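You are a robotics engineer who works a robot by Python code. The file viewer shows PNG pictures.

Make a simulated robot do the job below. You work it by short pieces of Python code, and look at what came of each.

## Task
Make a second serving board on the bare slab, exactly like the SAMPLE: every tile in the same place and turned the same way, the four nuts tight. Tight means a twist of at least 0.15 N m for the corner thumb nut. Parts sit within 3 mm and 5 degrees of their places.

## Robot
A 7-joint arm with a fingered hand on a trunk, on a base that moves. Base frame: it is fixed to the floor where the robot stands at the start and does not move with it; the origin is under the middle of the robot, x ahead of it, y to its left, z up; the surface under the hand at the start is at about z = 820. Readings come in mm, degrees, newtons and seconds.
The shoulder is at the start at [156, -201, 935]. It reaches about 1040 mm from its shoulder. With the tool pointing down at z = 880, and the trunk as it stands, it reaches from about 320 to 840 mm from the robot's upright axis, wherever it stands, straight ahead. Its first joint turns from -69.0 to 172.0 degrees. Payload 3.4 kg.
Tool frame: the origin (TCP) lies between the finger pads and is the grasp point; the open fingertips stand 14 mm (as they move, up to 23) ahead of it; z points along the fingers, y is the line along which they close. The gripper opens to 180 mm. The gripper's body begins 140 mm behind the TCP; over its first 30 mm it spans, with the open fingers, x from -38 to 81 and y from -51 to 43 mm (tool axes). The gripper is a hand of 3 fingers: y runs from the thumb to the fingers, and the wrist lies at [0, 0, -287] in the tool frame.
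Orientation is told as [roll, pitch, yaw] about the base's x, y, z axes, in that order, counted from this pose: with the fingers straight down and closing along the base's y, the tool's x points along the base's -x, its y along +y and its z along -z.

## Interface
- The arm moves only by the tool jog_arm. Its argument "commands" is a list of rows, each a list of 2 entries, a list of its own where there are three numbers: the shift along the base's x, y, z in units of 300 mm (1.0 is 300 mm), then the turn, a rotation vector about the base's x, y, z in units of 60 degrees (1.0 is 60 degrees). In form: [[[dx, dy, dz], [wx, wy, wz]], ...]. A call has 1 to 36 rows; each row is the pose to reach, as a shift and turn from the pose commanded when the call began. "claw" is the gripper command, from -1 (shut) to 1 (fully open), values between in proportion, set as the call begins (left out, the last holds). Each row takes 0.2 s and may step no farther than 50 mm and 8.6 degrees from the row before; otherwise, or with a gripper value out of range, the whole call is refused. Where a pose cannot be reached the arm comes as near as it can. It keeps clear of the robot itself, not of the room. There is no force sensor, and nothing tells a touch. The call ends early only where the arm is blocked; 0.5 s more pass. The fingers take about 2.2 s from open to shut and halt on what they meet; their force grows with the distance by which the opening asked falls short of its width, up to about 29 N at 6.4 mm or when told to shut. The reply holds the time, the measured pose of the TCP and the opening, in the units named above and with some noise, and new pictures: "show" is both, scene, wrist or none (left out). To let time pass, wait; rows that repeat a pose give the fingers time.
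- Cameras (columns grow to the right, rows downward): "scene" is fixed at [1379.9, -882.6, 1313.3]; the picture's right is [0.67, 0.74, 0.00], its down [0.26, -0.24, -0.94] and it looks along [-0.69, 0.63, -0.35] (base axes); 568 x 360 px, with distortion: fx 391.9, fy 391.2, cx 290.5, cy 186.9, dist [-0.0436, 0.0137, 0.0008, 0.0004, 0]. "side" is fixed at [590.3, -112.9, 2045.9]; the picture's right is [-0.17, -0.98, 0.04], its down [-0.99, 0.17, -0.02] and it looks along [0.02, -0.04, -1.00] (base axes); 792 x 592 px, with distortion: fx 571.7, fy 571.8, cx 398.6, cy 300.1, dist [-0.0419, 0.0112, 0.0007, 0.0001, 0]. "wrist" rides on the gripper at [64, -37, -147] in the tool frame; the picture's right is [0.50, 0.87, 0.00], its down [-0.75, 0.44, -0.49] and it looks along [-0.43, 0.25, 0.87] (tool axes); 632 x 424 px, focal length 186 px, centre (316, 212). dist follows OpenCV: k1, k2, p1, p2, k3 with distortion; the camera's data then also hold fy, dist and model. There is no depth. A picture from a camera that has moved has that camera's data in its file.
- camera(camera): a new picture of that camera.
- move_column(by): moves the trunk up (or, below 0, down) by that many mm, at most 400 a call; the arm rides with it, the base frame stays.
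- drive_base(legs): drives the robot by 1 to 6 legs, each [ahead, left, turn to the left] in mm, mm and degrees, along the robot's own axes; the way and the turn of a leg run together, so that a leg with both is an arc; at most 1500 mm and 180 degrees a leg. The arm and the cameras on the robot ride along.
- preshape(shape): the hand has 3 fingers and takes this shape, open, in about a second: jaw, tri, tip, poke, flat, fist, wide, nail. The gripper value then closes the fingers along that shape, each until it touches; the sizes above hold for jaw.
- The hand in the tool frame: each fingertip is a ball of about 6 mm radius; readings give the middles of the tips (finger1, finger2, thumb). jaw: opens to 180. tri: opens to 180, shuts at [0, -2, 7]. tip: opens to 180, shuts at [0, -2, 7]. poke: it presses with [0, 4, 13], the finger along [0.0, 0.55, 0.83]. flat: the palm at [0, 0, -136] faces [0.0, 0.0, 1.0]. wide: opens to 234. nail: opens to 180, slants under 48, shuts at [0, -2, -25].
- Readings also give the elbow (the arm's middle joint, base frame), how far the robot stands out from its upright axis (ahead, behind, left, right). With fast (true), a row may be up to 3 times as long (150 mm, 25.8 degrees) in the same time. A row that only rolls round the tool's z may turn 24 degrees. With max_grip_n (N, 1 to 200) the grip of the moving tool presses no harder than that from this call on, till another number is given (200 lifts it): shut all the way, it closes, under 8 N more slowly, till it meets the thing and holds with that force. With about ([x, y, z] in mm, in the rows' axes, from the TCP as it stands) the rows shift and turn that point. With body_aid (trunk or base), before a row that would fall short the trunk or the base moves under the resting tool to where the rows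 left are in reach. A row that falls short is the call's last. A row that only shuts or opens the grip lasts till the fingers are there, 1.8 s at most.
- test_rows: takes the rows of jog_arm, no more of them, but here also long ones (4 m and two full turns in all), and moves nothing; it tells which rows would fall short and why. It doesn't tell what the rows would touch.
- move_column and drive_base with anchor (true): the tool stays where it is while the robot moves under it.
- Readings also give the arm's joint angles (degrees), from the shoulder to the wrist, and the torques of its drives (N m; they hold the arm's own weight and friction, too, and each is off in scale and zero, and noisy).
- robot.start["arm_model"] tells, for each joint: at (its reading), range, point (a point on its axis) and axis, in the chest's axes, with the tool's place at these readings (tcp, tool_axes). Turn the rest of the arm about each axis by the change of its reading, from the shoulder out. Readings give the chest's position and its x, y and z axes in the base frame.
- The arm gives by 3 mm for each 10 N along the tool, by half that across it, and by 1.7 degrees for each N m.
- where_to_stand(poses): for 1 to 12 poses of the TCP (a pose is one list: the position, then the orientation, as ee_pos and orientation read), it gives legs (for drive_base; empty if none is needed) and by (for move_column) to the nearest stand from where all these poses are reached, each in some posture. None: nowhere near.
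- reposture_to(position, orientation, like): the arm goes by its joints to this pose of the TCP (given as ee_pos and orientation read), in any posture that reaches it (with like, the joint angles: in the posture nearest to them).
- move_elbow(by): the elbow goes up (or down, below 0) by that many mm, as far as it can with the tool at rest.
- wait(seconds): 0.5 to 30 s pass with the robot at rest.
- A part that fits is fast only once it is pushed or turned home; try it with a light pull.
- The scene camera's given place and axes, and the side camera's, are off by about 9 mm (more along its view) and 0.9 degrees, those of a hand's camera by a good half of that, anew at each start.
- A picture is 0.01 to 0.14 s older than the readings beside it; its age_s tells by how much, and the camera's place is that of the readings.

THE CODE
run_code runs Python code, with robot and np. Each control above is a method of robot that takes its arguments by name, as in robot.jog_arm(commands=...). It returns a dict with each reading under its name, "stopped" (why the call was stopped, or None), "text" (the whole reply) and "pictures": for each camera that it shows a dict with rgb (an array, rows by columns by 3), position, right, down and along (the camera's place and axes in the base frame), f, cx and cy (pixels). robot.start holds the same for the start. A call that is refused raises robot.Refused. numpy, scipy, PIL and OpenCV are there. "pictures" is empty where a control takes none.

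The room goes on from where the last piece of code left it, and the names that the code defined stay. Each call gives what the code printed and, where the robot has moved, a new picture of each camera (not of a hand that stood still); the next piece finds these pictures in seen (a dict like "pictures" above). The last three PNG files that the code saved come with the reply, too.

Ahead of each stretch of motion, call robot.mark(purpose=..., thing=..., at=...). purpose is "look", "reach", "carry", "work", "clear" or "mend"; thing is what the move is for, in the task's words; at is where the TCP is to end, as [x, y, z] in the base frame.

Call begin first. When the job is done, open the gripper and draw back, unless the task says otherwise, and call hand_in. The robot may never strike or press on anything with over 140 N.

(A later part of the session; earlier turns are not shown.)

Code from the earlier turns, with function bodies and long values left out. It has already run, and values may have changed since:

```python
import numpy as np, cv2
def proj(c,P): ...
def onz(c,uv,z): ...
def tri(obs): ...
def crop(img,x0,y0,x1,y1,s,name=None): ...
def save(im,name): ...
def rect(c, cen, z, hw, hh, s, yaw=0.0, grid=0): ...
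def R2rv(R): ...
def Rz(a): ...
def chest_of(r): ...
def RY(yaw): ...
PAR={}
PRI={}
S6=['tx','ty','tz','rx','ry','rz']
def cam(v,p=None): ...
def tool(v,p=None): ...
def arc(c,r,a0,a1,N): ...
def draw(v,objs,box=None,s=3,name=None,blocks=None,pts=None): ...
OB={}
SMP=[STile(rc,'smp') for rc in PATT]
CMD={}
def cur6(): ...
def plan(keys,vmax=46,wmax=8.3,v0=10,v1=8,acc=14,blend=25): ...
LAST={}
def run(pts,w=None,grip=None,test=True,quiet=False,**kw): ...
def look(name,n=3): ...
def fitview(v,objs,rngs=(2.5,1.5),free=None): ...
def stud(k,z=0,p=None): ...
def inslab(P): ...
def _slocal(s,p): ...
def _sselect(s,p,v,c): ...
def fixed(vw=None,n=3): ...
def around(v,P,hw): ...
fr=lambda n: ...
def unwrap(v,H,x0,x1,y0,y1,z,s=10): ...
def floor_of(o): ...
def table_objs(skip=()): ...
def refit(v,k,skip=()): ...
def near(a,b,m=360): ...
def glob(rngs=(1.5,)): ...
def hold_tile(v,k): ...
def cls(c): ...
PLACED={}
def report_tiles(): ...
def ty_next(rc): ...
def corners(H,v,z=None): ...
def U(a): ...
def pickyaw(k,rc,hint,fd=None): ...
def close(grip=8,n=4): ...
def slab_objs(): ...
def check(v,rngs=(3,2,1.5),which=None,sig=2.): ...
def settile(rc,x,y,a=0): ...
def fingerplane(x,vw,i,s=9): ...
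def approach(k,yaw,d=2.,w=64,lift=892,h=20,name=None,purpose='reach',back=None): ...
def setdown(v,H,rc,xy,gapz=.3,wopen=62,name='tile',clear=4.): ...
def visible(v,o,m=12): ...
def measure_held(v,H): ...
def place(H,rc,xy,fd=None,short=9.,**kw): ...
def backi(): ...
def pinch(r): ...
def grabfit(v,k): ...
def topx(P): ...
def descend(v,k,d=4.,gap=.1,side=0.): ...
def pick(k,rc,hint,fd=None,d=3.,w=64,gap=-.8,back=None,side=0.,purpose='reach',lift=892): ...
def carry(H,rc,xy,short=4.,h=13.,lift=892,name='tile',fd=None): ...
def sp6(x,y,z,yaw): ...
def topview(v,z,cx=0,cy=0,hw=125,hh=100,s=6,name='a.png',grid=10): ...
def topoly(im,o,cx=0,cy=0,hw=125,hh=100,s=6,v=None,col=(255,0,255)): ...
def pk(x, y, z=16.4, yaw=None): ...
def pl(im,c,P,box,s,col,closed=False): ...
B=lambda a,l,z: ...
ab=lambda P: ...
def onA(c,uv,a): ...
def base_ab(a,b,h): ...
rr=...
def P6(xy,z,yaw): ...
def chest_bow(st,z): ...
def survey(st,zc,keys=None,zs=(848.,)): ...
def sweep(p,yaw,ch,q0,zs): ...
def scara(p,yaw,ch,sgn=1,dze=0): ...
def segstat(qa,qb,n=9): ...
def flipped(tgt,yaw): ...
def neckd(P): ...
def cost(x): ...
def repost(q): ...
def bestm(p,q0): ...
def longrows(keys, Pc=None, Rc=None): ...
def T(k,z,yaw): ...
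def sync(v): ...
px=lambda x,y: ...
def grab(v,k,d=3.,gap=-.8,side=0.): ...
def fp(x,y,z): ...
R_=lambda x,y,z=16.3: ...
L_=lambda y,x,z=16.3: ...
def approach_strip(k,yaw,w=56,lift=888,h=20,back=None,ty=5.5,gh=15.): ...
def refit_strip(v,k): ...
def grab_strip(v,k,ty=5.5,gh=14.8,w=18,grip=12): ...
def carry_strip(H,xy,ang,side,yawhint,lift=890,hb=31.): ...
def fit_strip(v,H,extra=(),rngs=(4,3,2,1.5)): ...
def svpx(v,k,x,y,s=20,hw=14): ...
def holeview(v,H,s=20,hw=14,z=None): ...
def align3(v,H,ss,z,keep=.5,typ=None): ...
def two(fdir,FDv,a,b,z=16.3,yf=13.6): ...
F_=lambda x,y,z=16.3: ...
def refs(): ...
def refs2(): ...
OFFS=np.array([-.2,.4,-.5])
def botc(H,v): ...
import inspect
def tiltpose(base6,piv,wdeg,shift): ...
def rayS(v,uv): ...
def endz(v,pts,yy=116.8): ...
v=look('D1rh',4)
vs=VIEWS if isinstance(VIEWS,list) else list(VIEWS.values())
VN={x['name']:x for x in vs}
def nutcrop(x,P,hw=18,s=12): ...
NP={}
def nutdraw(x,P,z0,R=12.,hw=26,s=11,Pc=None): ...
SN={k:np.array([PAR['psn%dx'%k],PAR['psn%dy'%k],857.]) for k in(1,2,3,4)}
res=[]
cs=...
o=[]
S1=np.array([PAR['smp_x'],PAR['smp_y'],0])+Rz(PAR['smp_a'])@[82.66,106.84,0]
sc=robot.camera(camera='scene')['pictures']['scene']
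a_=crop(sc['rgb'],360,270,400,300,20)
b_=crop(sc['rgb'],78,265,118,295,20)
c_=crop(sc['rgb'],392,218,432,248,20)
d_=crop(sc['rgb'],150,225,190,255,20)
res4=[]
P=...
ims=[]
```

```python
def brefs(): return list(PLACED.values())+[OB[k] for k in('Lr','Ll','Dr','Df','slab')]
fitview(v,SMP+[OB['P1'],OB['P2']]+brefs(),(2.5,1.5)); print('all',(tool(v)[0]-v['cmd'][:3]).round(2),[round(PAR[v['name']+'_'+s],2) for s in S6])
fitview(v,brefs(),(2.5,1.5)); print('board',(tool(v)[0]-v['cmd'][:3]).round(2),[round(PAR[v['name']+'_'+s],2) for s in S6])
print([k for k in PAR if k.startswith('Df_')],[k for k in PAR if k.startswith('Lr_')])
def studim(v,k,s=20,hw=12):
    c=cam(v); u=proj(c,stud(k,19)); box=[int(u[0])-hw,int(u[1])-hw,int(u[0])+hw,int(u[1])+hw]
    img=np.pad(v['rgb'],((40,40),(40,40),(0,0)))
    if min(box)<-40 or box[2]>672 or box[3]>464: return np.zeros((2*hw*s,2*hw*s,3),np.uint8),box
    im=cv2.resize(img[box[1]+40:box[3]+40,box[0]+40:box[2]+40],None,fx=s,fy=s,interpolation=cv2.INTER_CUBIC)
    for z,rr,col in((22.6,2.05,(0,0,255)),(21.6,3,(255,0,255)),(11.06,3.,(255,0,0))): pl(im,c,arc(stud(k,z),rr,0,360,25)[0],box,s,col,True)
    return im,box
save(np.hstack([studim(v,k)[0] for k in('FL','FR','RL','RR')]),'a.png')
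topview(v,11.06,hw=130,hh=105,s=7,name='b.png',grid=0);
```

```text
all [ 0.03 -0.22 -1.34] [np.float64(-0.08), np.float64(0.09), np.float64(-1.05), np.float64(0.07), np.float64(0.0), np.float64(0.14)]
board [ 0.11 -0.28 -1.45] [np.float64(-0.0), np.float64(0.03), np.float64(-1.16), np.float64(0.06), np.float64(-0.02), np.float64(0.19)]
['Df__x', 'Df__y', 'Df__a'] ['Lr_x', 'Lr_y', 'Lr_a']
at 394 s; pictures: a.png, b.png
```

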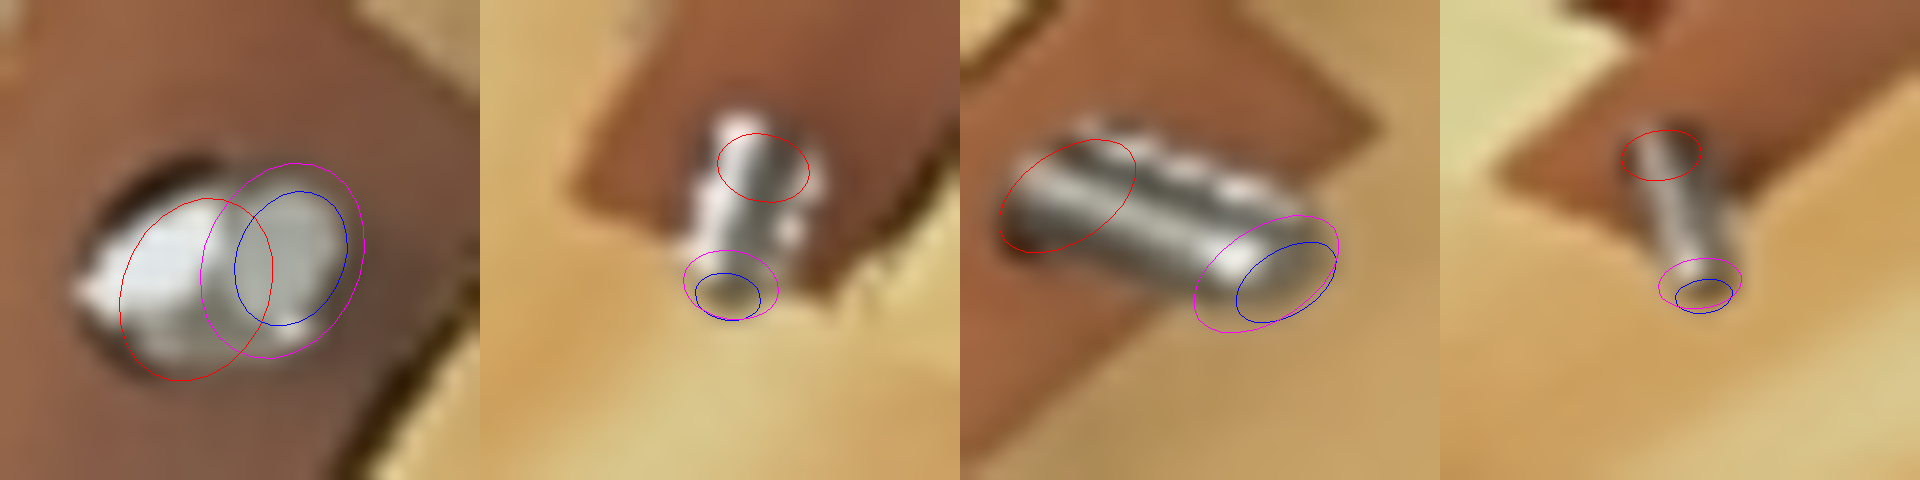

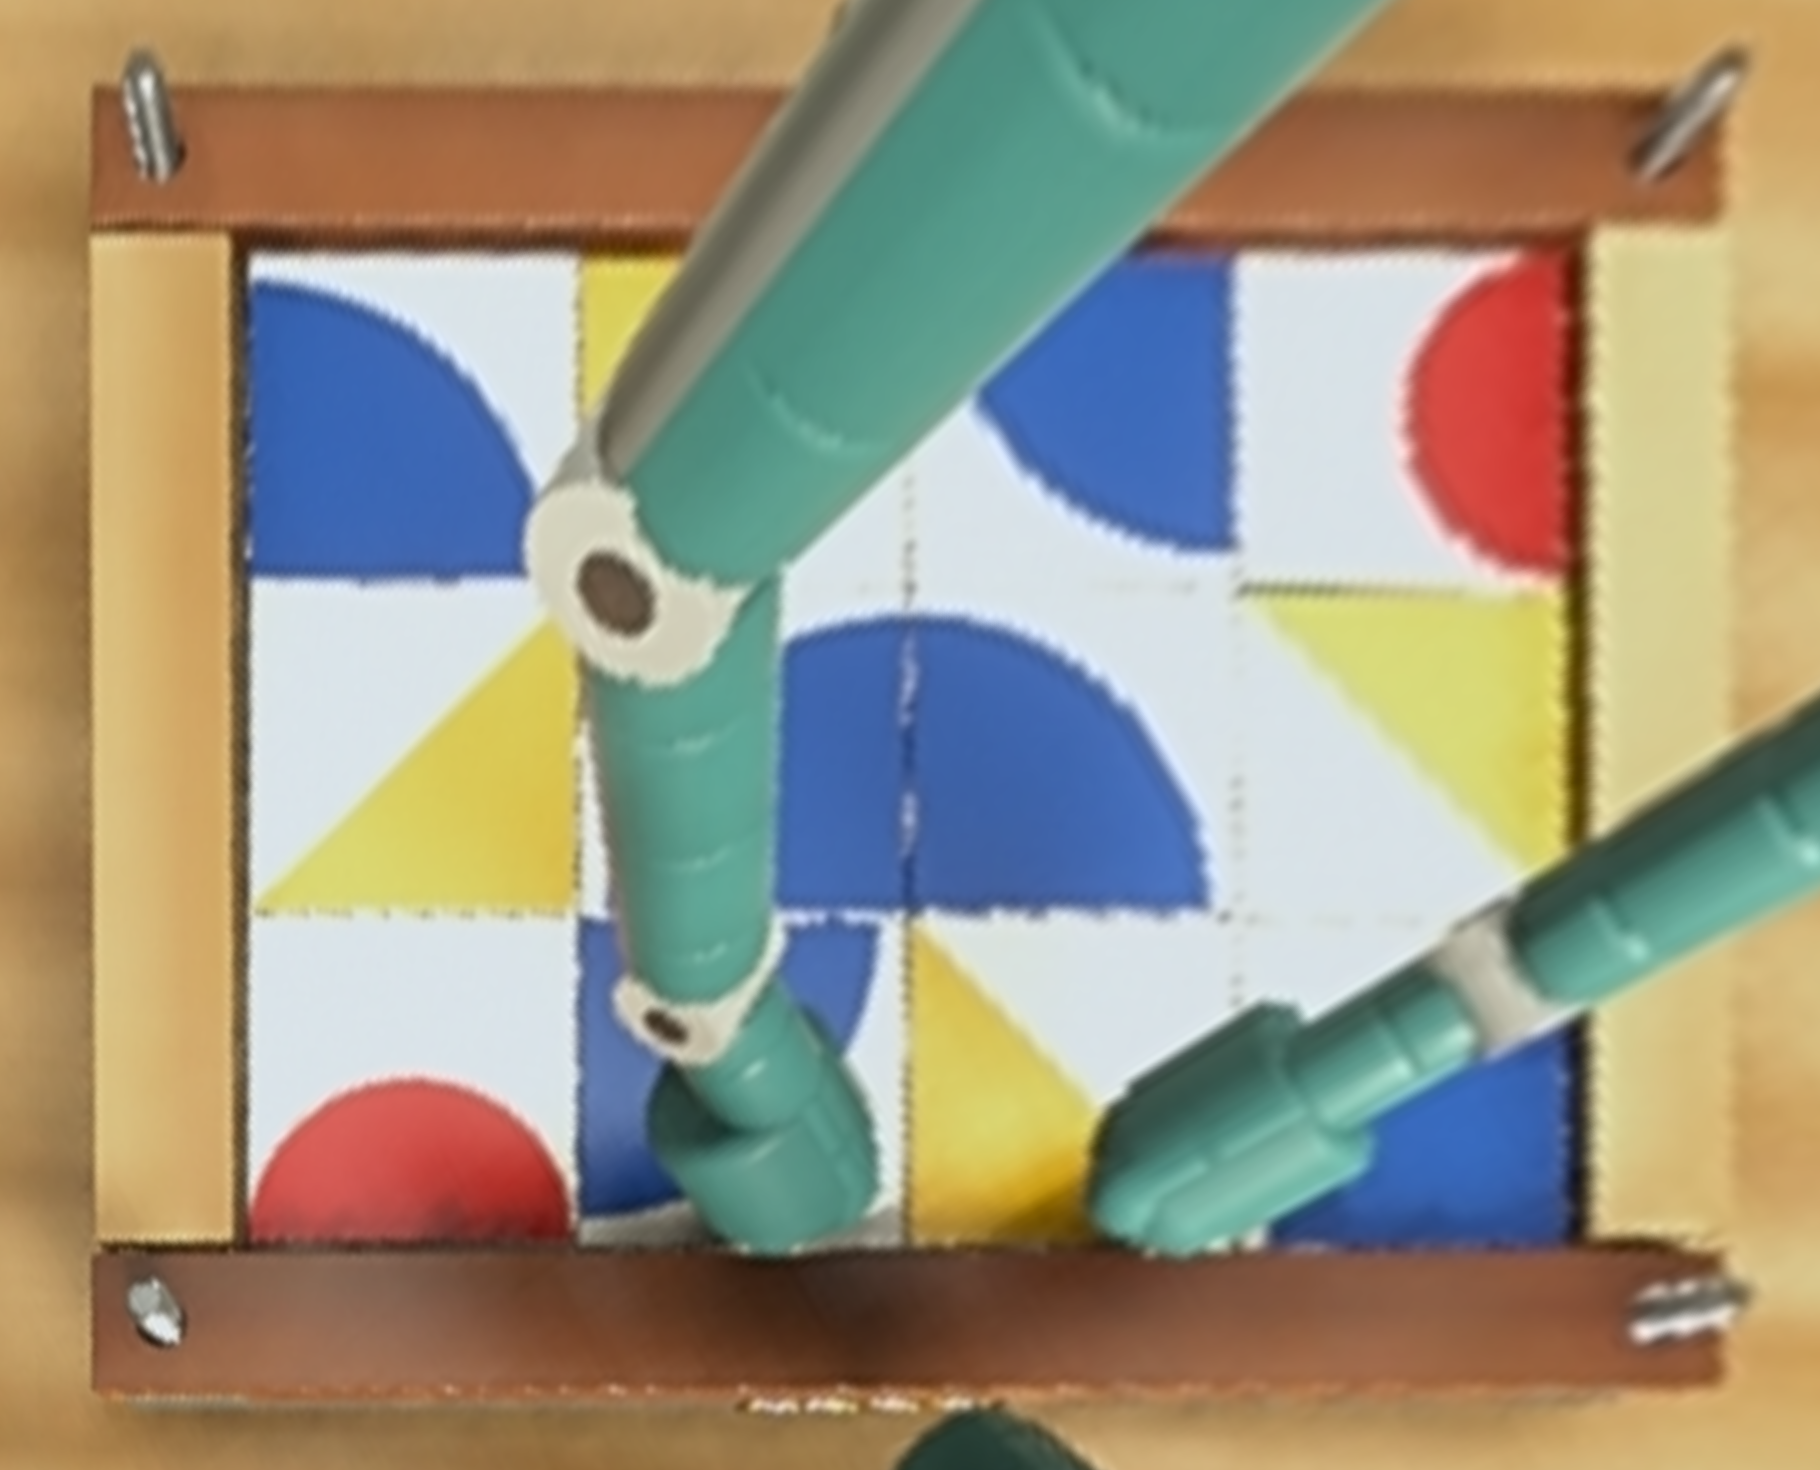

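```python
NH=15.1
def nfloor(k): return 823.95 if k=='n3' else 819.98
for k in NP: NP[k][2]=nfloor(k)+NH
from scipy.ndimage import map_coordinates
from scipy.optimize import least_squares
def findhole(v,P,rad=5.5):
    c=cam(v); g=v['rgb'].astype(float).mean(2); P=np.array(P,float)
    gx,gy=np.meshgrid(np.arange(-rad,rad+.01,.25),np.arange(-rad,rad+.01,.25))
    for it in range(5):
        Q=np.c_[gx.ravel()+P[0],gy.ravel()+P[1],np.full(gx.size,P[2]-.6)]; u=proj(c,Q)
        I=map_coordinates(g,[u[:,1],u[:,0]],order=1); rr=np.hypot(gx,gy).ravel()
        bg=np.median(I[(rr>4.6)&(rr<rad)]); lo=np.percentile(I[rr<rad],5)
        w=np.clip((lo+.65*(bg-lo)-I)/(.35*(bg-lo)),0,1)*(rr<(rad if it<2 else 4.2))
        P[:2]+=[(w*gx.ravel()).sum()/w.sum(),(w*gy.ravel()).sum()/w.sum()]
    return P,np.sqrt(w.sum()/16/np.pi)
def nutim(v,P,hw=24,s=18,ax=None,extra=()):
    im,b=nutcrop(v,P-[0,0,4],hw,s); im=im.copy(); c=cam(v)
    for dz,rr,col in((0,11.2,(255,0,255)),(-.7,3.1,(255,0,0)),(-9.6,12,(0,0,255))):
        pl(im,c,arc(P+[0,0,dz],rr,0,360,49)[0],b,s,col,True)
    for Q,col in extra: pl(im,c,Q,b,s,col,True)
    return im
def approach_nut(k,yaw,w=36,lift=890,h=18,gh=17.3,off=(0,0)):
    c=NP[k][:2]+off; z=nfloor(k)+gh+h; p=CMD['p'].copy()
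    robot.mark(purpose='reach',thing='nut',at=[float(c[0]),float(c[1]),float(z-h)])
    pts=plan([[p[0],p[1],max(lift,p[2]+1)],[c[0],c[1],lift,yaw,0,0],[c[0],c[1],z,yaw]],v0=9,acc=12,v1=5,blend=30)
    print(len(pts),'rows'); run(pts,w=w)
    return look(k+'pre')
v=approach_nut('n3',10.)
fitview(v,refs(),(2.5,1.5)); print('tool-cmd',(tool(v)[0]-v['cmd'][:3]).round(2))
P,rr=findhole(v,NP['n3']); print(P,rr); save(nutim(v,P),'a.png')
```

```text
19 rows
Traceback (most recent call last):
  File "code177", line 28, in <module>
    v=approach_nut('n3',10.)
  File "code177", line 26, in approach_nut
    print(len(pts),'rows'); run(pts,w=w)
                            ~~~^^^^^^^^^
RuntimeError: would fall short: row 17, 18 (row 17: joint 1, 2 at its end (1 is at the shoulder); short by 10.0 mm and 1.0 degrees; another posture of the arm reaches the last pose; with body_aid the robot looks for a place from which the rows are in reach)
fingertips at the last pose, as now bent (base frame): [[778.0, 202.0, 852.0], [816.0, 208.0, 852.0], [802.0, 172.0, 851.0]]
at 394 s; pictures: scene, wrist, side
```

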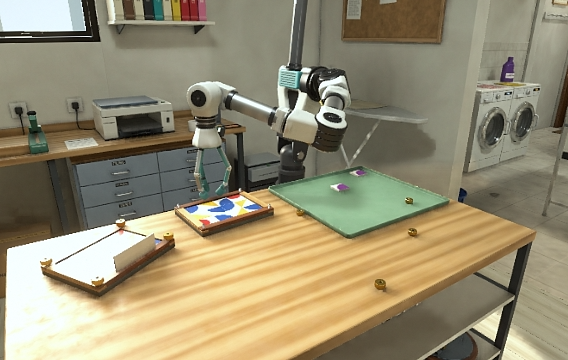

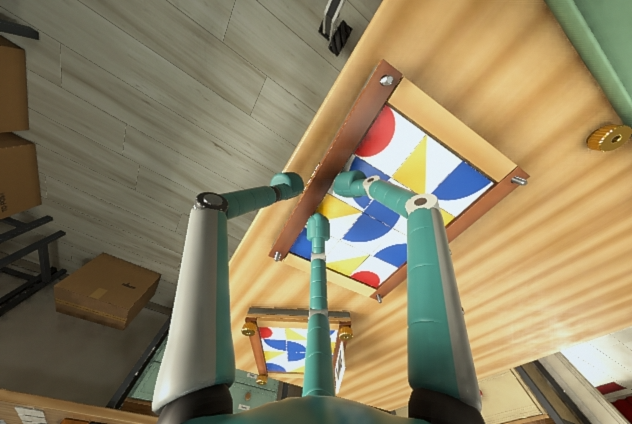

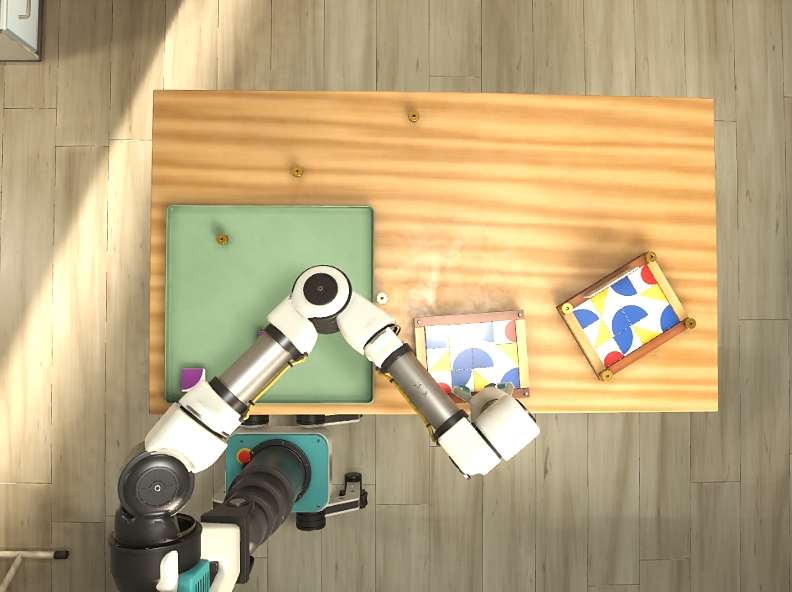

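```python
r=LAST['r']; print([k for k in r.keys()]); print(r.get('joints') or r.get('joint_angles'))
am=robot.start['arm_model']; print([j['range'] for j in am['joints']] if isinstance(am,dict) and 'joints' in am else am)
def tpath(pts):
    rows=longrows([list(p[:4]) for p in pts])
    t=robot.test_rows(commands=rows)['text']; return t.split('\n')[0][:200]
p=CMD['p'].copy()
for k in('n3','n2'):
  for yaw in(-60,-20,10,60):
    c=NP[k]; z=nfloor(k)+17
    for via in([],[[620,-230,890]],[[760,-150,890]]):
        vv=[[a[0],a[1],a[2],(CMD['yaw']+yaw)/2] for a in via]
        pts=plan([[p[0],p[1],890]]+vv+[[c[0],c[1],890,yaw,0,0],[c[0],c[1],z,yaw]],v0=9,acc=12,v1=5,blend=30)
        print(k,yaw,via,len(pts),tpath(pts))
```

```text
['stopped', 'text', 't', 'ee_pos', 'orientation', 'width', 'shape', 'fingertips', 'joint angles', 'joint torques', 'elbow', "joints allow a turn about the tool's z of", 'trunk travel left (down, up)', 'robot x, y, heading', 'stands out', 'chest position', 'chest axes', 'pictures']
None
{'at': [55.62, 137.63, -0.66, 104.25, -39.05, 106.82, 99.4], 'range': [[-66.0, 170.0], [-23.0, 147.0], [-147.0, 147.0], [2.0, 144.0], [-164.0, 164.0], [-115.0, 115.0], [-172.0, 172.0]], 'point': [[16.1, -121.3, -0.1], [15.9, -196.2, 0.3], [-54.9, -273.6, 48.5], [-201.7, -454.4, 187.5], [-136.6, -457.3, 286.0], [23.5, -353.4, 448.3], [49.2, -353.9, 399.6]], 'axis': [[-0.0024, -1.0, 0.0045], [-0.5616, -0.0024, -0.8274], [-0.6129, -0.6705, 0.418], [-0.5493, 0.7418, 0.3847], [0.7014, 0.1591, 0.6948], [-0.1403, 0.9865, -0.0842], [0.466, -0.0092, -0.8847]], 'slides': [False, False, False, False, False, False, False], 'tcp': [157.4, -356.0, 194.2], 'tool_axes': [[-0.8848, -0.0001, -0.466], [0.0042, 1.0, -0.0082], [0.466, -0.0092, -0.8847]]}
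n3 -60 [] 19 would fall short: row 16 (row 16: joint 1, 2 at its end (1 is at the shoulder); short by 8.0 mm and 0.0 degrees; another posture of the arm reaches the last pose; with body_aid the robot looks for a p
n3 -60 [[620, -230, 890]] 20 would fall short: row 18 (row 18: joint 1, 2 at its end (1 is at the shoulder); short by 10.0 mm and 0.0 degrees; another posture of the arm reaches the last pose; with body_aid the robot looks for a 
n3 -60 [[760, -150, 890]] 21 would fall short: row 19 (row 19: joint 1, 2 at its end (1 is at the shoulder); short by 10.0 mm and 0.0 degrees; another posture of the arm reaches the last pose; with body_aid the robot looks for a 
n3 -20 [] 19 would fall short: row 16 (row 16: joint 1, 2 at its end (1 is at the shoulder); short by 7.0 mm and 1.0 degrees; another posture of the arm reaches the last pose; with body_aid the robot looks for a p
n3 -20 [[620, -230, 890]] 20 would fall short: row 18 (row 18: joint 1, 2 at its end (1 is at the shoulder); short by 10.0 mm and 0.0 degrees; another posture of the arm reaches the last pose; with body_aid the robot looks for a 
n3 -20 [[760, -150, 890]] 21 would fall short: row 19 (row 19: joint 1, 2 at its end (1 is at the shoulder); short by 10.0 mm and 1.0 degrees; another posture of the arm reaches the last pose; with body_aid the robot looks for a 
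n3 10 [] 19 would fall short: row 16 (row 16: joint 1, 2 at its end (1 is at the shoulder); short by 6.0 mm and 1.0 degrees; another posture of the arm reaches the last pose; with body_aid the robot looks for a p
n3 10 [[620, -230, 890]] 21 would fall short: row 19 (row 19: joint 1, 2 at its end (1 is at the shoulder); short by 10.0 mm and 1.0 degrees; another posture of the arm reaches the last pose; with body_aid the robot looks for a 
n3 10 [[760, -150, 890]] 21 would fall short: row 19 (row 19: joint 1, 2 at its end (1 is at the shoulder); short by 10.0 mm and 1.0 degrees; another posture of the arm reaches the last pose; with body_aid the robot looks for a 
n3 60 [] 24 would fall short: row 21, 22 (row 21: joint 1, 2 at its end (1 is at the shoulder); short by 8.0 mm and 2.0 degrees; another posture of the arm reaches the last pose; with body_aid the robot looks for
n3 60 [[620, -230, 890]] 25 every row is in reach
n3 60 [[760, -150, 890]] 24 would fall short: row 22 (row 22: joint 1, 2 at its end (1 is at the shoulder); short by 10.0 mm and 1.0 degrees; another posture of the arm reaches the last pose; with body_aid the robot looks for a 
n2 -60 [] 19 every row is in reach
n2 -60 [[620, -230, 890]] 19 every row is in reach
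n2 -60 [[760, -150, 890]] 19 every row is in reach
n2 -20 [] 19 every row is in reach
n2 -20 [[620, -230, 890]] 19 every row is in reach
n2 -20 [[760, -150, 890]] 19 every row is in reach
n2 10 [] 19 every row is in reach
n2 10 [[620, -230, 890]] 20 every row is in reach
n2 10 [[760, -150, 890]] 20 every row is in reach
n2 60 [] 24 every row is in reach
n2 60 [[620, -230, 890]] 24 every row is in reach
n2 60 [[760, -150, 890]] 24 every row is in reach
at 394 s; pictures: scene, wrist, side
```

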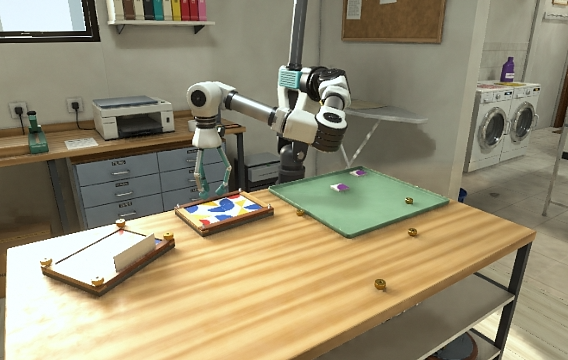

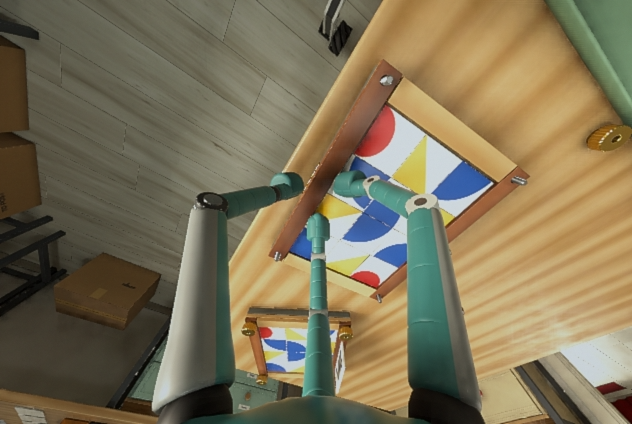

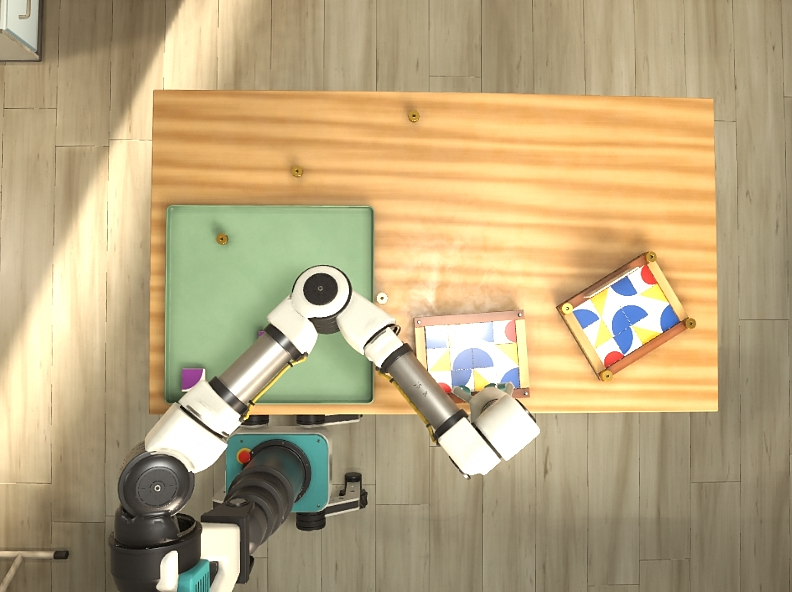

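```python
ch0=chest_of(LAST['r']); print(type(ch0),ch0)
hd=np.radians(80.4); ah=np.array([np.cos(hd),np.sin(hd),0]); lf=np.array([-np.sin(hd),np.cos(hd),0])
TGT={k:np.r_[NP[k][:2],nfloor(k)+17] for k in('n3','n2','n4','n1')}
TGT.update({k:stud(k,30) for k in('FL','RL','FR','RR')})
q0=np.array([-50,90,-110,100,85,80.])
for s_,dz in[(0,0),(0,-60),(0,60),(60,0),(-100,0),(-200,0),(-260,0)]:
    ch=(ch0[0]+ah*s_+[0,0,dz],)+tuple(ch0[1:])
    print(s_,dz,end=': ')
    for k,p_ in TGT.items():
        x,e=bestm(p_,q0); print(k,'%.0f'%x[6] if e<.05 else 'X',end='  ')
    print()
ch=ch0
print(bestm(TGT['n3'],q0)[0].round(0))
```

```text
<class 'tuple'> (array([ 193.3,  291.8, 1152. ]), array([[ 0.16680327, -0.98570777,  0.02359789],
       [ 0.97958552,  0.16839576,  0.10979564],
       [-0.1122002 ,  0.00480188,  0.99367402]]))
0 0: n3 0  n2 29  n4 18  n1 X  FL 11  RL 18  FR 5  RR 6  
0 -60: n3 -3  n2 26  n4 18  n1 X  FL 5  RL 11  FR -0  RR 0  
0 60: n3 10  n2 33  n4 19  n1 X  FL 17  RL 22  FR 10  RR 11  
60 0: n3 8  n2 31  n4 21  n1 X  FL 9  RL 14  FR 2  RR -5  
-100 0: n3 -11  n2 19  n4 5  n1 -10  FL -2  RL 9  FR 8  RR 11  
-200 0: n3 28  n2 18  n4 -5  n1 26  FL -18  RL -4  FR 11  RR 18  
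-260 0: n3 36  n2 24  n4 -9  n1 32  FL -27  RL -11  FR 8  RR 18  
[-59. 147. -89. 133.  85.  65.   0.]
at 394 s; pictures: none, as the robot has not moved
```

```python
for s_,dz in[(0,100),(0,150),(0,200),(-100,120),(-130,150),(-160,150),(-130,210),(-200,100),(-200,170),(-260,150)]:
    ch=(ch0[0]+ah*s_+[0,0,dz],)+tuple(ch0[1:])
    print(s_,dz,end=': ')
    for k,p_ in TGT.items():
        x,e=bestm(p_,q0); print(k,('%.0f'%x[6]+('*' if x[2]>-60 or x[0]>0 else '')) if e<.05 else 'X',end='  ')
    print()
ch=ch0
```

```text
0 100: n3 14  n2 36  n4 21  n1 X  FL 18  RL 25  FR 13  RR 13  
0 150: n3 17  n2 41  n4 24  n1 X  FL 21  RL 28  FR 17  RR 15  
0 200: n3 22  n2 46  n4 29  n1 X  FL 25  RL 31  FR 19  RR 17  
-100 120: n3 24*  n2 30  n4 10  n1 X  FL 2  RL 12  FR 18  RR 21  
-130 150: n3 19*  n2 33  n4 9  n1 X  FL 0  RL 10  FR 22  RR 24  
-160 150: n3 33*  n2 33*  n4 7  n1 27  FL -4  RL 6  FR 24  RR 26  
-130 210: n3 27  n2 41*  n4 15  n1 X  FL 6  RL 15  FR 27  RR 27  
-200 100: n3 33*  n2 27*  n4 -0  n1 32  FL -14  RL -2  FR 21  RR 25  
-200 170: n3 40*  n2 36*  n4 6  n1 34  FL -7  RL 4  FR 26  RR 29  
-260 150: n3 45*  n2 36*  n4 1  n1 40  FL -15  RL -3  FR 14  RR 23
at 394 s; pictures: none, as the robot has not moved
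```

```python
robot.mark(purpose='reach',thing='nut',at=[float(NP['n3'][0]),float(NP['n3'][1]),float(nfloor('n3')+17.3)])
r=robot.move_column(by=150,anchor=True); LAST['r']=r
print(r['text'][:900])
v=look('col',2); print(cur6()); sync(v)
p=CMD['p'].copy()
for yaw in(10,30):
    c=NP['n3']; z=nfloor('n3')+17
    pts=plan([[p[0],p[1],890],[c[0],c[1],890,yaw,0,0],[c[0],c[1],z,yaw]],v0=9,acc=12,v1=5,blend=30)
    print(yaw,len(pts),tpath(pts))
```

```text
t: 396.4
ee_pos: [380.4, -276.7, 874.5]
orientation: [-0.2, -0.3, -95.9]
width: 31.5
shape: jaw
fingertips: [[19.7, 10.8, 7.2], [-19.9, 11.0, 7.3], [-0.3, -21.6, 8.3]]
joint angles: [-50.1, 51.8, -119.4, 107.8, 113.3, 93.7, 37.2]
joint torques: [-26.05, 6.47, -8.26, 5.43, 0.84, -0.04, -0.18]
elbow: [632.4, -5.4, 1151.4]
trunk travel left (down, up): [-411.0, 131.0]
robot x, y, heading: [181.6, 265.5, 80.4]
stands out: [274.0, 560.0, 260.0, 575.0]
chest position: [189.1, 260.4, 1304.8]
chest axes: [[0.1684, 0.9857, -0.0099], [-0.9857, 0.1684, 0.0047], [0.0063, 0.0089, 0.9999]]
[ 380.62826895 -277.00741408  875.66248248  -96.            0.
    0.        ]
sync [ 3.8088e+02 -2.7763e+02  8.7499e+02 -9.5940e+01 -2.5000e-01  1.9000e-01]
10 19 every row is in reach
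30 20 every row is in reach
at 396 s; pictures: scene, wrist, side
```

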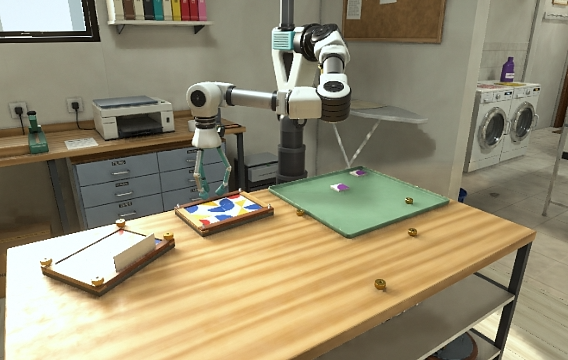

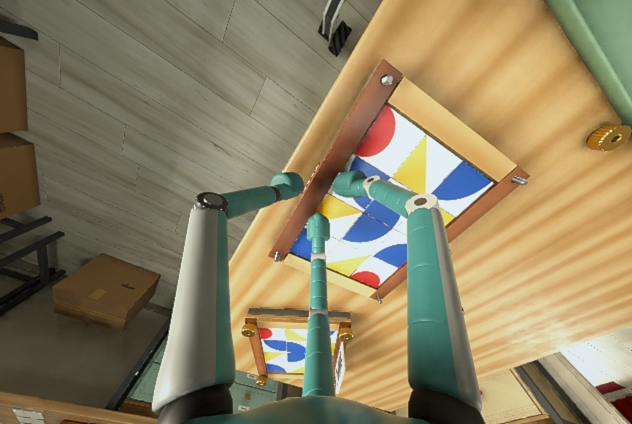

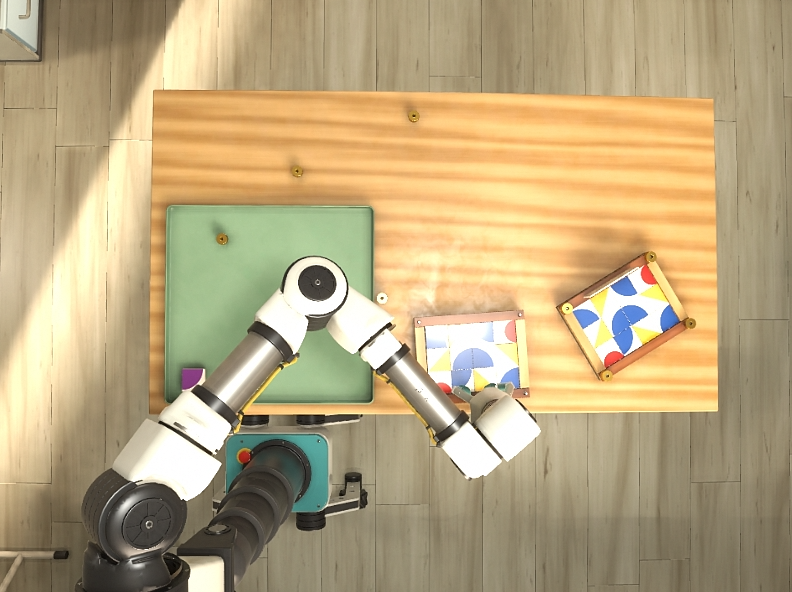

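```python
v=approach_nut('n3',15.)
fitview(v,refs(),(2.5,1.5)); print('tool-cmd',(tool(v)[0]-v['cmd'][:3]).round(2))
P,rr=findhole(v,NP['n3']); print(P,rr); save(nutim(v,P),'a.png')
tp,tR=tool(v); print(tp,np.degrees(R2rv(tR@RY(CMD['yaw']).T)).round(2))
```

```text
19 rows
t 401.6 cmd [798.5 194.  859.2  15.    0.    0. ] err [-1.  -0.2 -0. ] [-0.22  0.05 -0.1 ] w 34.5 q [-32 130 -73 129 103  19 -27] tau [5.39, 15.54, -2.79, 0.95, 0.3, 0.09, -0.2]
tool-cmd [-0.31 -0.55 -0.34]
[798.66539411 191.59573198 839.05      ] 2.7410169949967194
[798.22401828 193.47167787 858.91234418] [-0.2   0.08 -0.12]
at 402 s; pictures: scene, wrist, side, a.png
```

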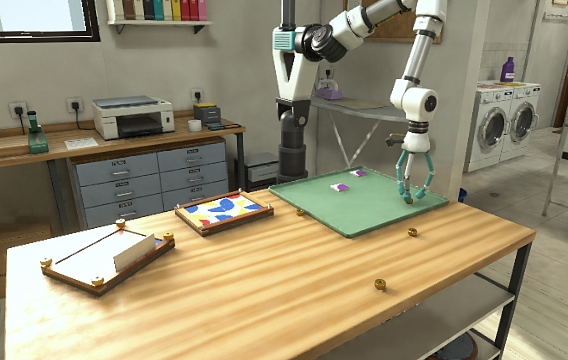

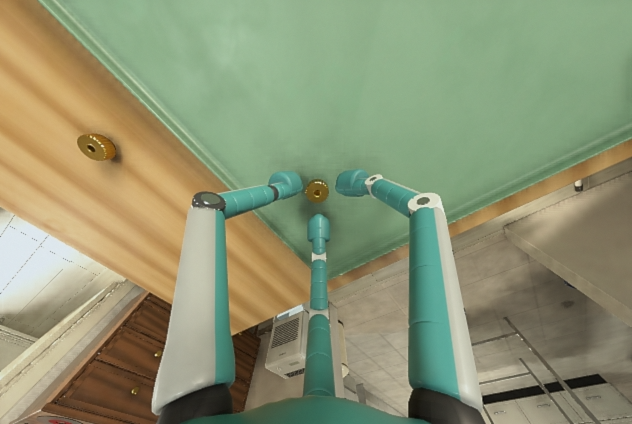

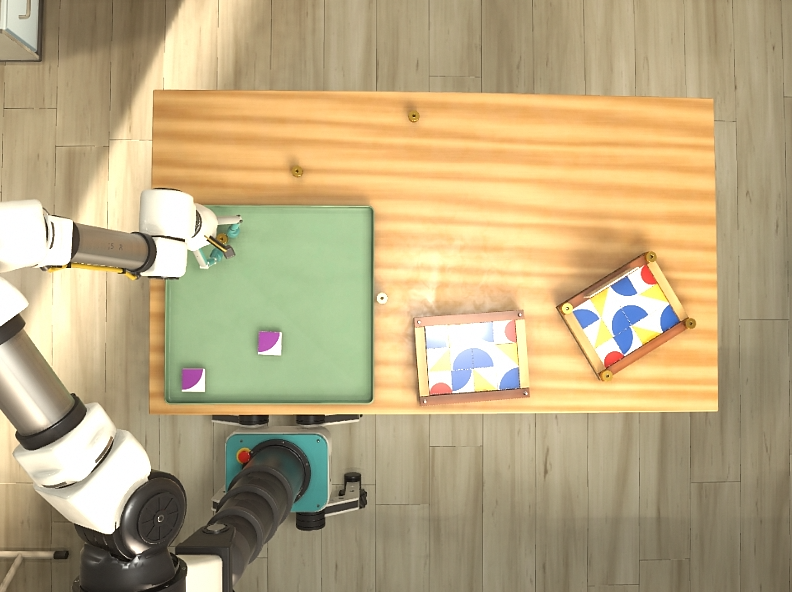

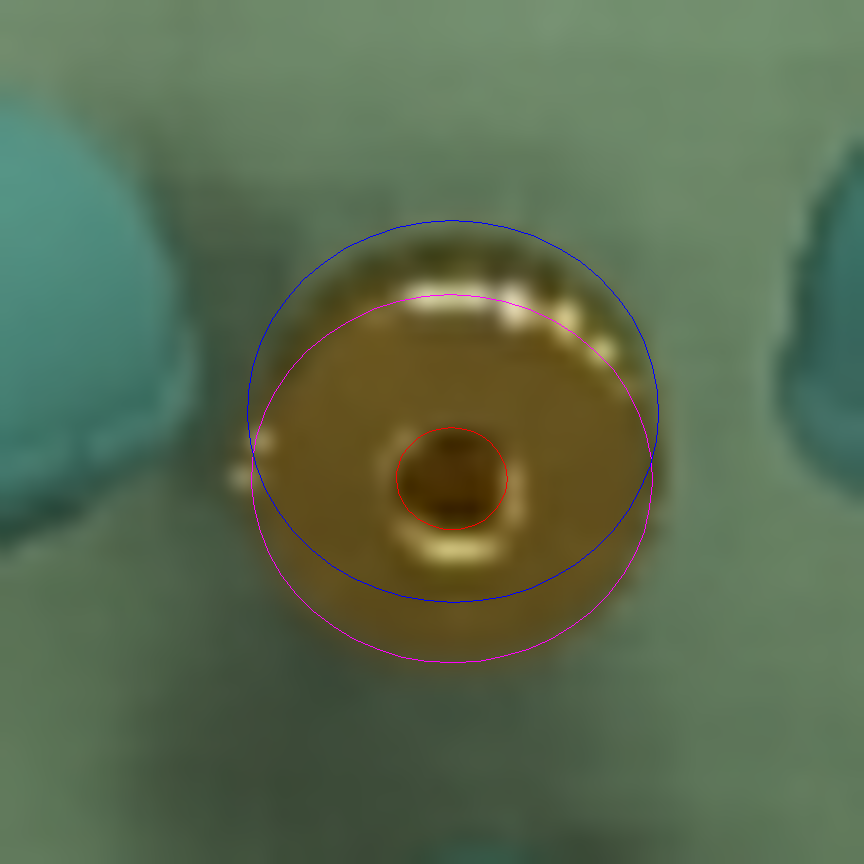

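```python
def circ(ft):
    f=np.array(ft)[:,:2]; A=2*(f[1:]-f[0]); b=(f[1:]**2).sum(1)-(f[0]**2).sum(); c=np.linalg.solve(A,b); return c,np.linalg.norm(f[0]-c)
def nut_in_tool(v,zt):
    tp,tR=tool(v); P0=tp+tR@[0,0,zt]; P,rr=findhole(v,P0); return P,(P-tp)@tR,rr
def grab_nut(v,k,P,gh=17.3,grip=8):
    tp,tR=tool(v); c=np.r_[P[:2],nfloor(k)+gh]-(tp-CMD['p']); z0=CMD['p'][2]; dz=z0-c[2]; yw=CMD['yaw']
    run([np.r_[c[0],c[1],z0-dz*f,yw,0,0] for f in (.15,.45,.72,.9,1)])
    v1=look(k+'dn',2); P1,rr=findhole(v1,P); tp,tR=tool(v1); print('before closing: nut in tool',((P1-tp)@tR).round(2),P1.round(2),rr.round(2))
    return v1,P1
v1,P1=grab_nut(v,'n3',P)
tp,tR=tool(v1); d=(P1-tp)[:2]
c=cur6(); 
if np.linalg.norm(d)>.4: c[:2]+=d*.8
r=run([c]*6,w=0,grip=8,test=False); print(r['fingertips'],circ(r['fingertips']))
v=look('n3gr',3); P2,rr=findhole(v,P1); tp,tR=tool(v); print('nut in tool',((P2-tp)@tR).round(2),P2.round(2),rr)
save(np.hstack([nutim(v1,P1),nutim(v,P2)]),'a.png')
```

```text
t 403.0 cmd [799.  192.1 841.6  15.    0.    0. ] err [0.3 1.2 0.3] [-0.22  0.05 -0.1 ] w 34.5 q [-34 128 -70 128 107  19 -30] tau [5.43, 15.38, -2.7, 0.31, 0.3, 0.05, -0.25]
before closing: nut in tool [1.11 0.64 2.52] [798.62 192.48 839.05] 2.67
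t 404.7 cmd [798.  192.4 841.6  15.    0.    0. ] err [-0.7  0.4 -0.6] [-0.22  0.05 -0.1 ] w 18.6 q [-34 128 -70 128 108  19 -31] tau [5.79, 15.35, -3.1, 0.36, 0.26, -0.03, -0.19]
[[14.9, 9.9, 7.0], [-14.0, 8.0, 6.1], [0.0, -14.0, 6.9]] (array([0.9049215 , 2.03040459]), np.float64(16.055925828669892))
nut in tool [0.8  1.55 2.27] [796.44 193.74 839.05] 2.631462308806048
at 405 s; pictures: scene, wrist, side, a.png
```

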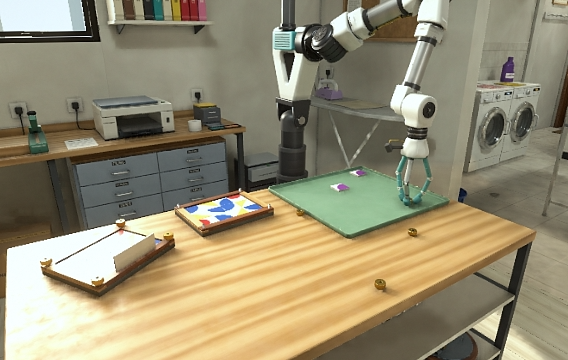

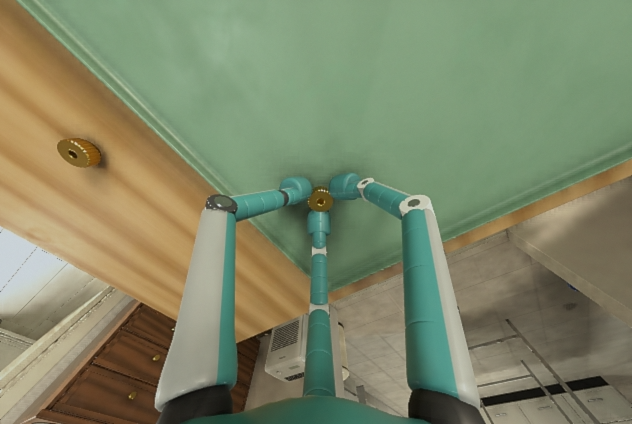

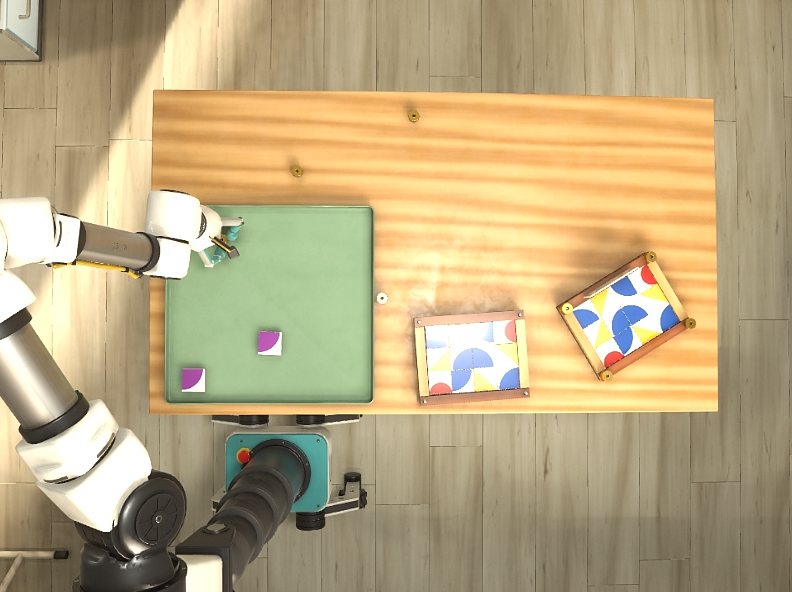

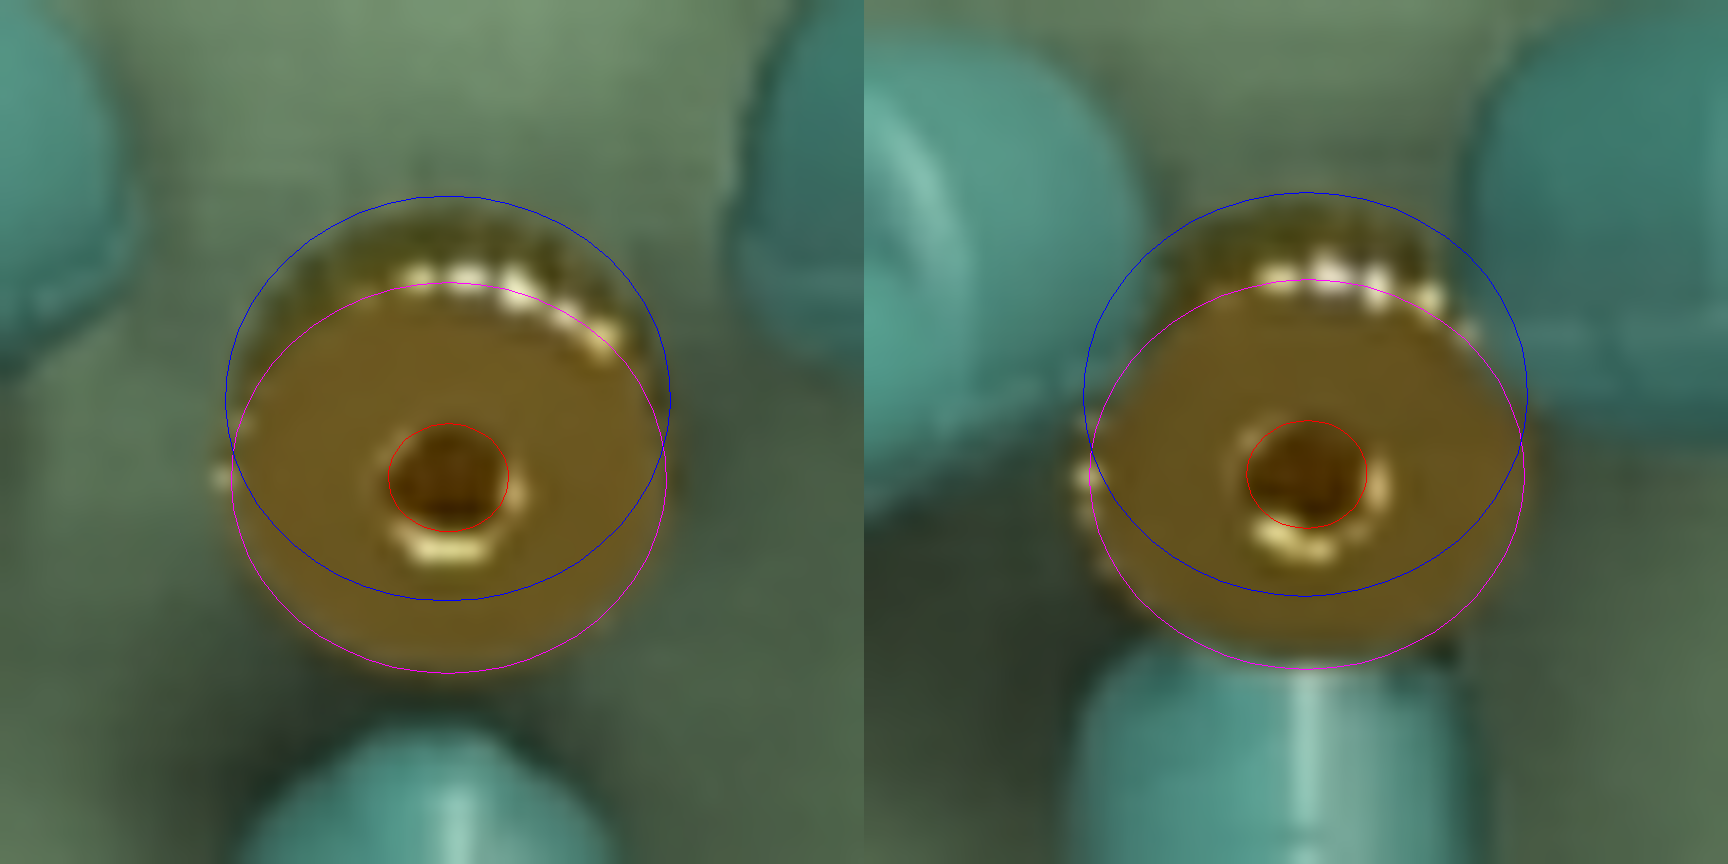

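```python
NT=np.array([0.85,1.7,2.3])
def carry_nut(k,yaw,NT,hz=69.,lift=None):
    t=stud(k,hz); c=t-RY(yaw)@np.r_[NT[:2],0]-OFFS; p=CMD['p'].copy(); s=cur6()[3:]; lift=c[2]+1 if lift is None else lift
    robot.mark(purpose='carry',thing='nut',at=[float(t[0]),float(t[1]),float(stud(k,38)[2])])
    r=run([np.r_[p+[0,0,dz],s] for dz in (2,7,15)],test=False,quiet=True); print('after lift',r['fingertips'],circ(r['fingertips'])); assert circ(r['fingertips'])[1]>14
    r=run(plan([[p[0],p[1],lift],[c[0],c[1],c[2],yaw]],v0=9,acc=10,v1=5,blend=30,vmax=46)); print(r['fingertips'],circ(r['fingertips']))
    return look('N'+k,4)
v=carry_nut('FL',100.,NT)
fitview(v,brefs(),(4,3,2,1.5)); tp,tR=tool(v); print('tool-cmd',(tp-v['cmd'][:3]).round(2),'tilt',np.degrees(R2rv(tR@RY(CMD['yaw']).T)).round(2))
P,nt,rr=nut_in_tool(v,NT[2]); print(nt.round(2),inslab(P).round(2),rr)
draw(v,brefs(),box=[130,0,500,280],s=5,name='b.png')
save(np.hstack([nutim(v,P,20,22),studim(v,'FL',44,10)[0]]),'a.png')
```

```text
after lift [[14.9, 9.9, 7.0], [-14.0, 8.0, 6.1], [0.0, -14.0, 6.9]] (array([0.9049215 , 2.03040459]), np.float64(16.055925828669892))
Traceback (most recent call last):
  File "code185", line 8, in <module>
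    v=carry_nut('FL',100.,NT)
  File "code185", line 6, in carry_nut
    r=run(plan([[p[0],p[1],lift],[c[0],c[1],c[2],yaw]],v0=9,acc=10,v1=5,blend=30,vmax=46)); print(r['fingertips'],circ(r['fingertips']))
RuntimeError: would fall short: row 11, 12, 13, 14, 15, 16, 17 (row 11: joint 3, 4, 7 at its end (1 is at the shoulder); short by 19.0 mm and 3.0 degrees; another posture of the arm reaches the last pose; with body_aid the robot looks for a place from which the rows are in reach)
fingertips at the last pose, as now bent (base frame): [[386.0, -185.0, 896.0], [382.0, -157.0, 896.0], [406.0, -167.0, 896.0]]
at 406 s; pictures: scene, wrist, side
```

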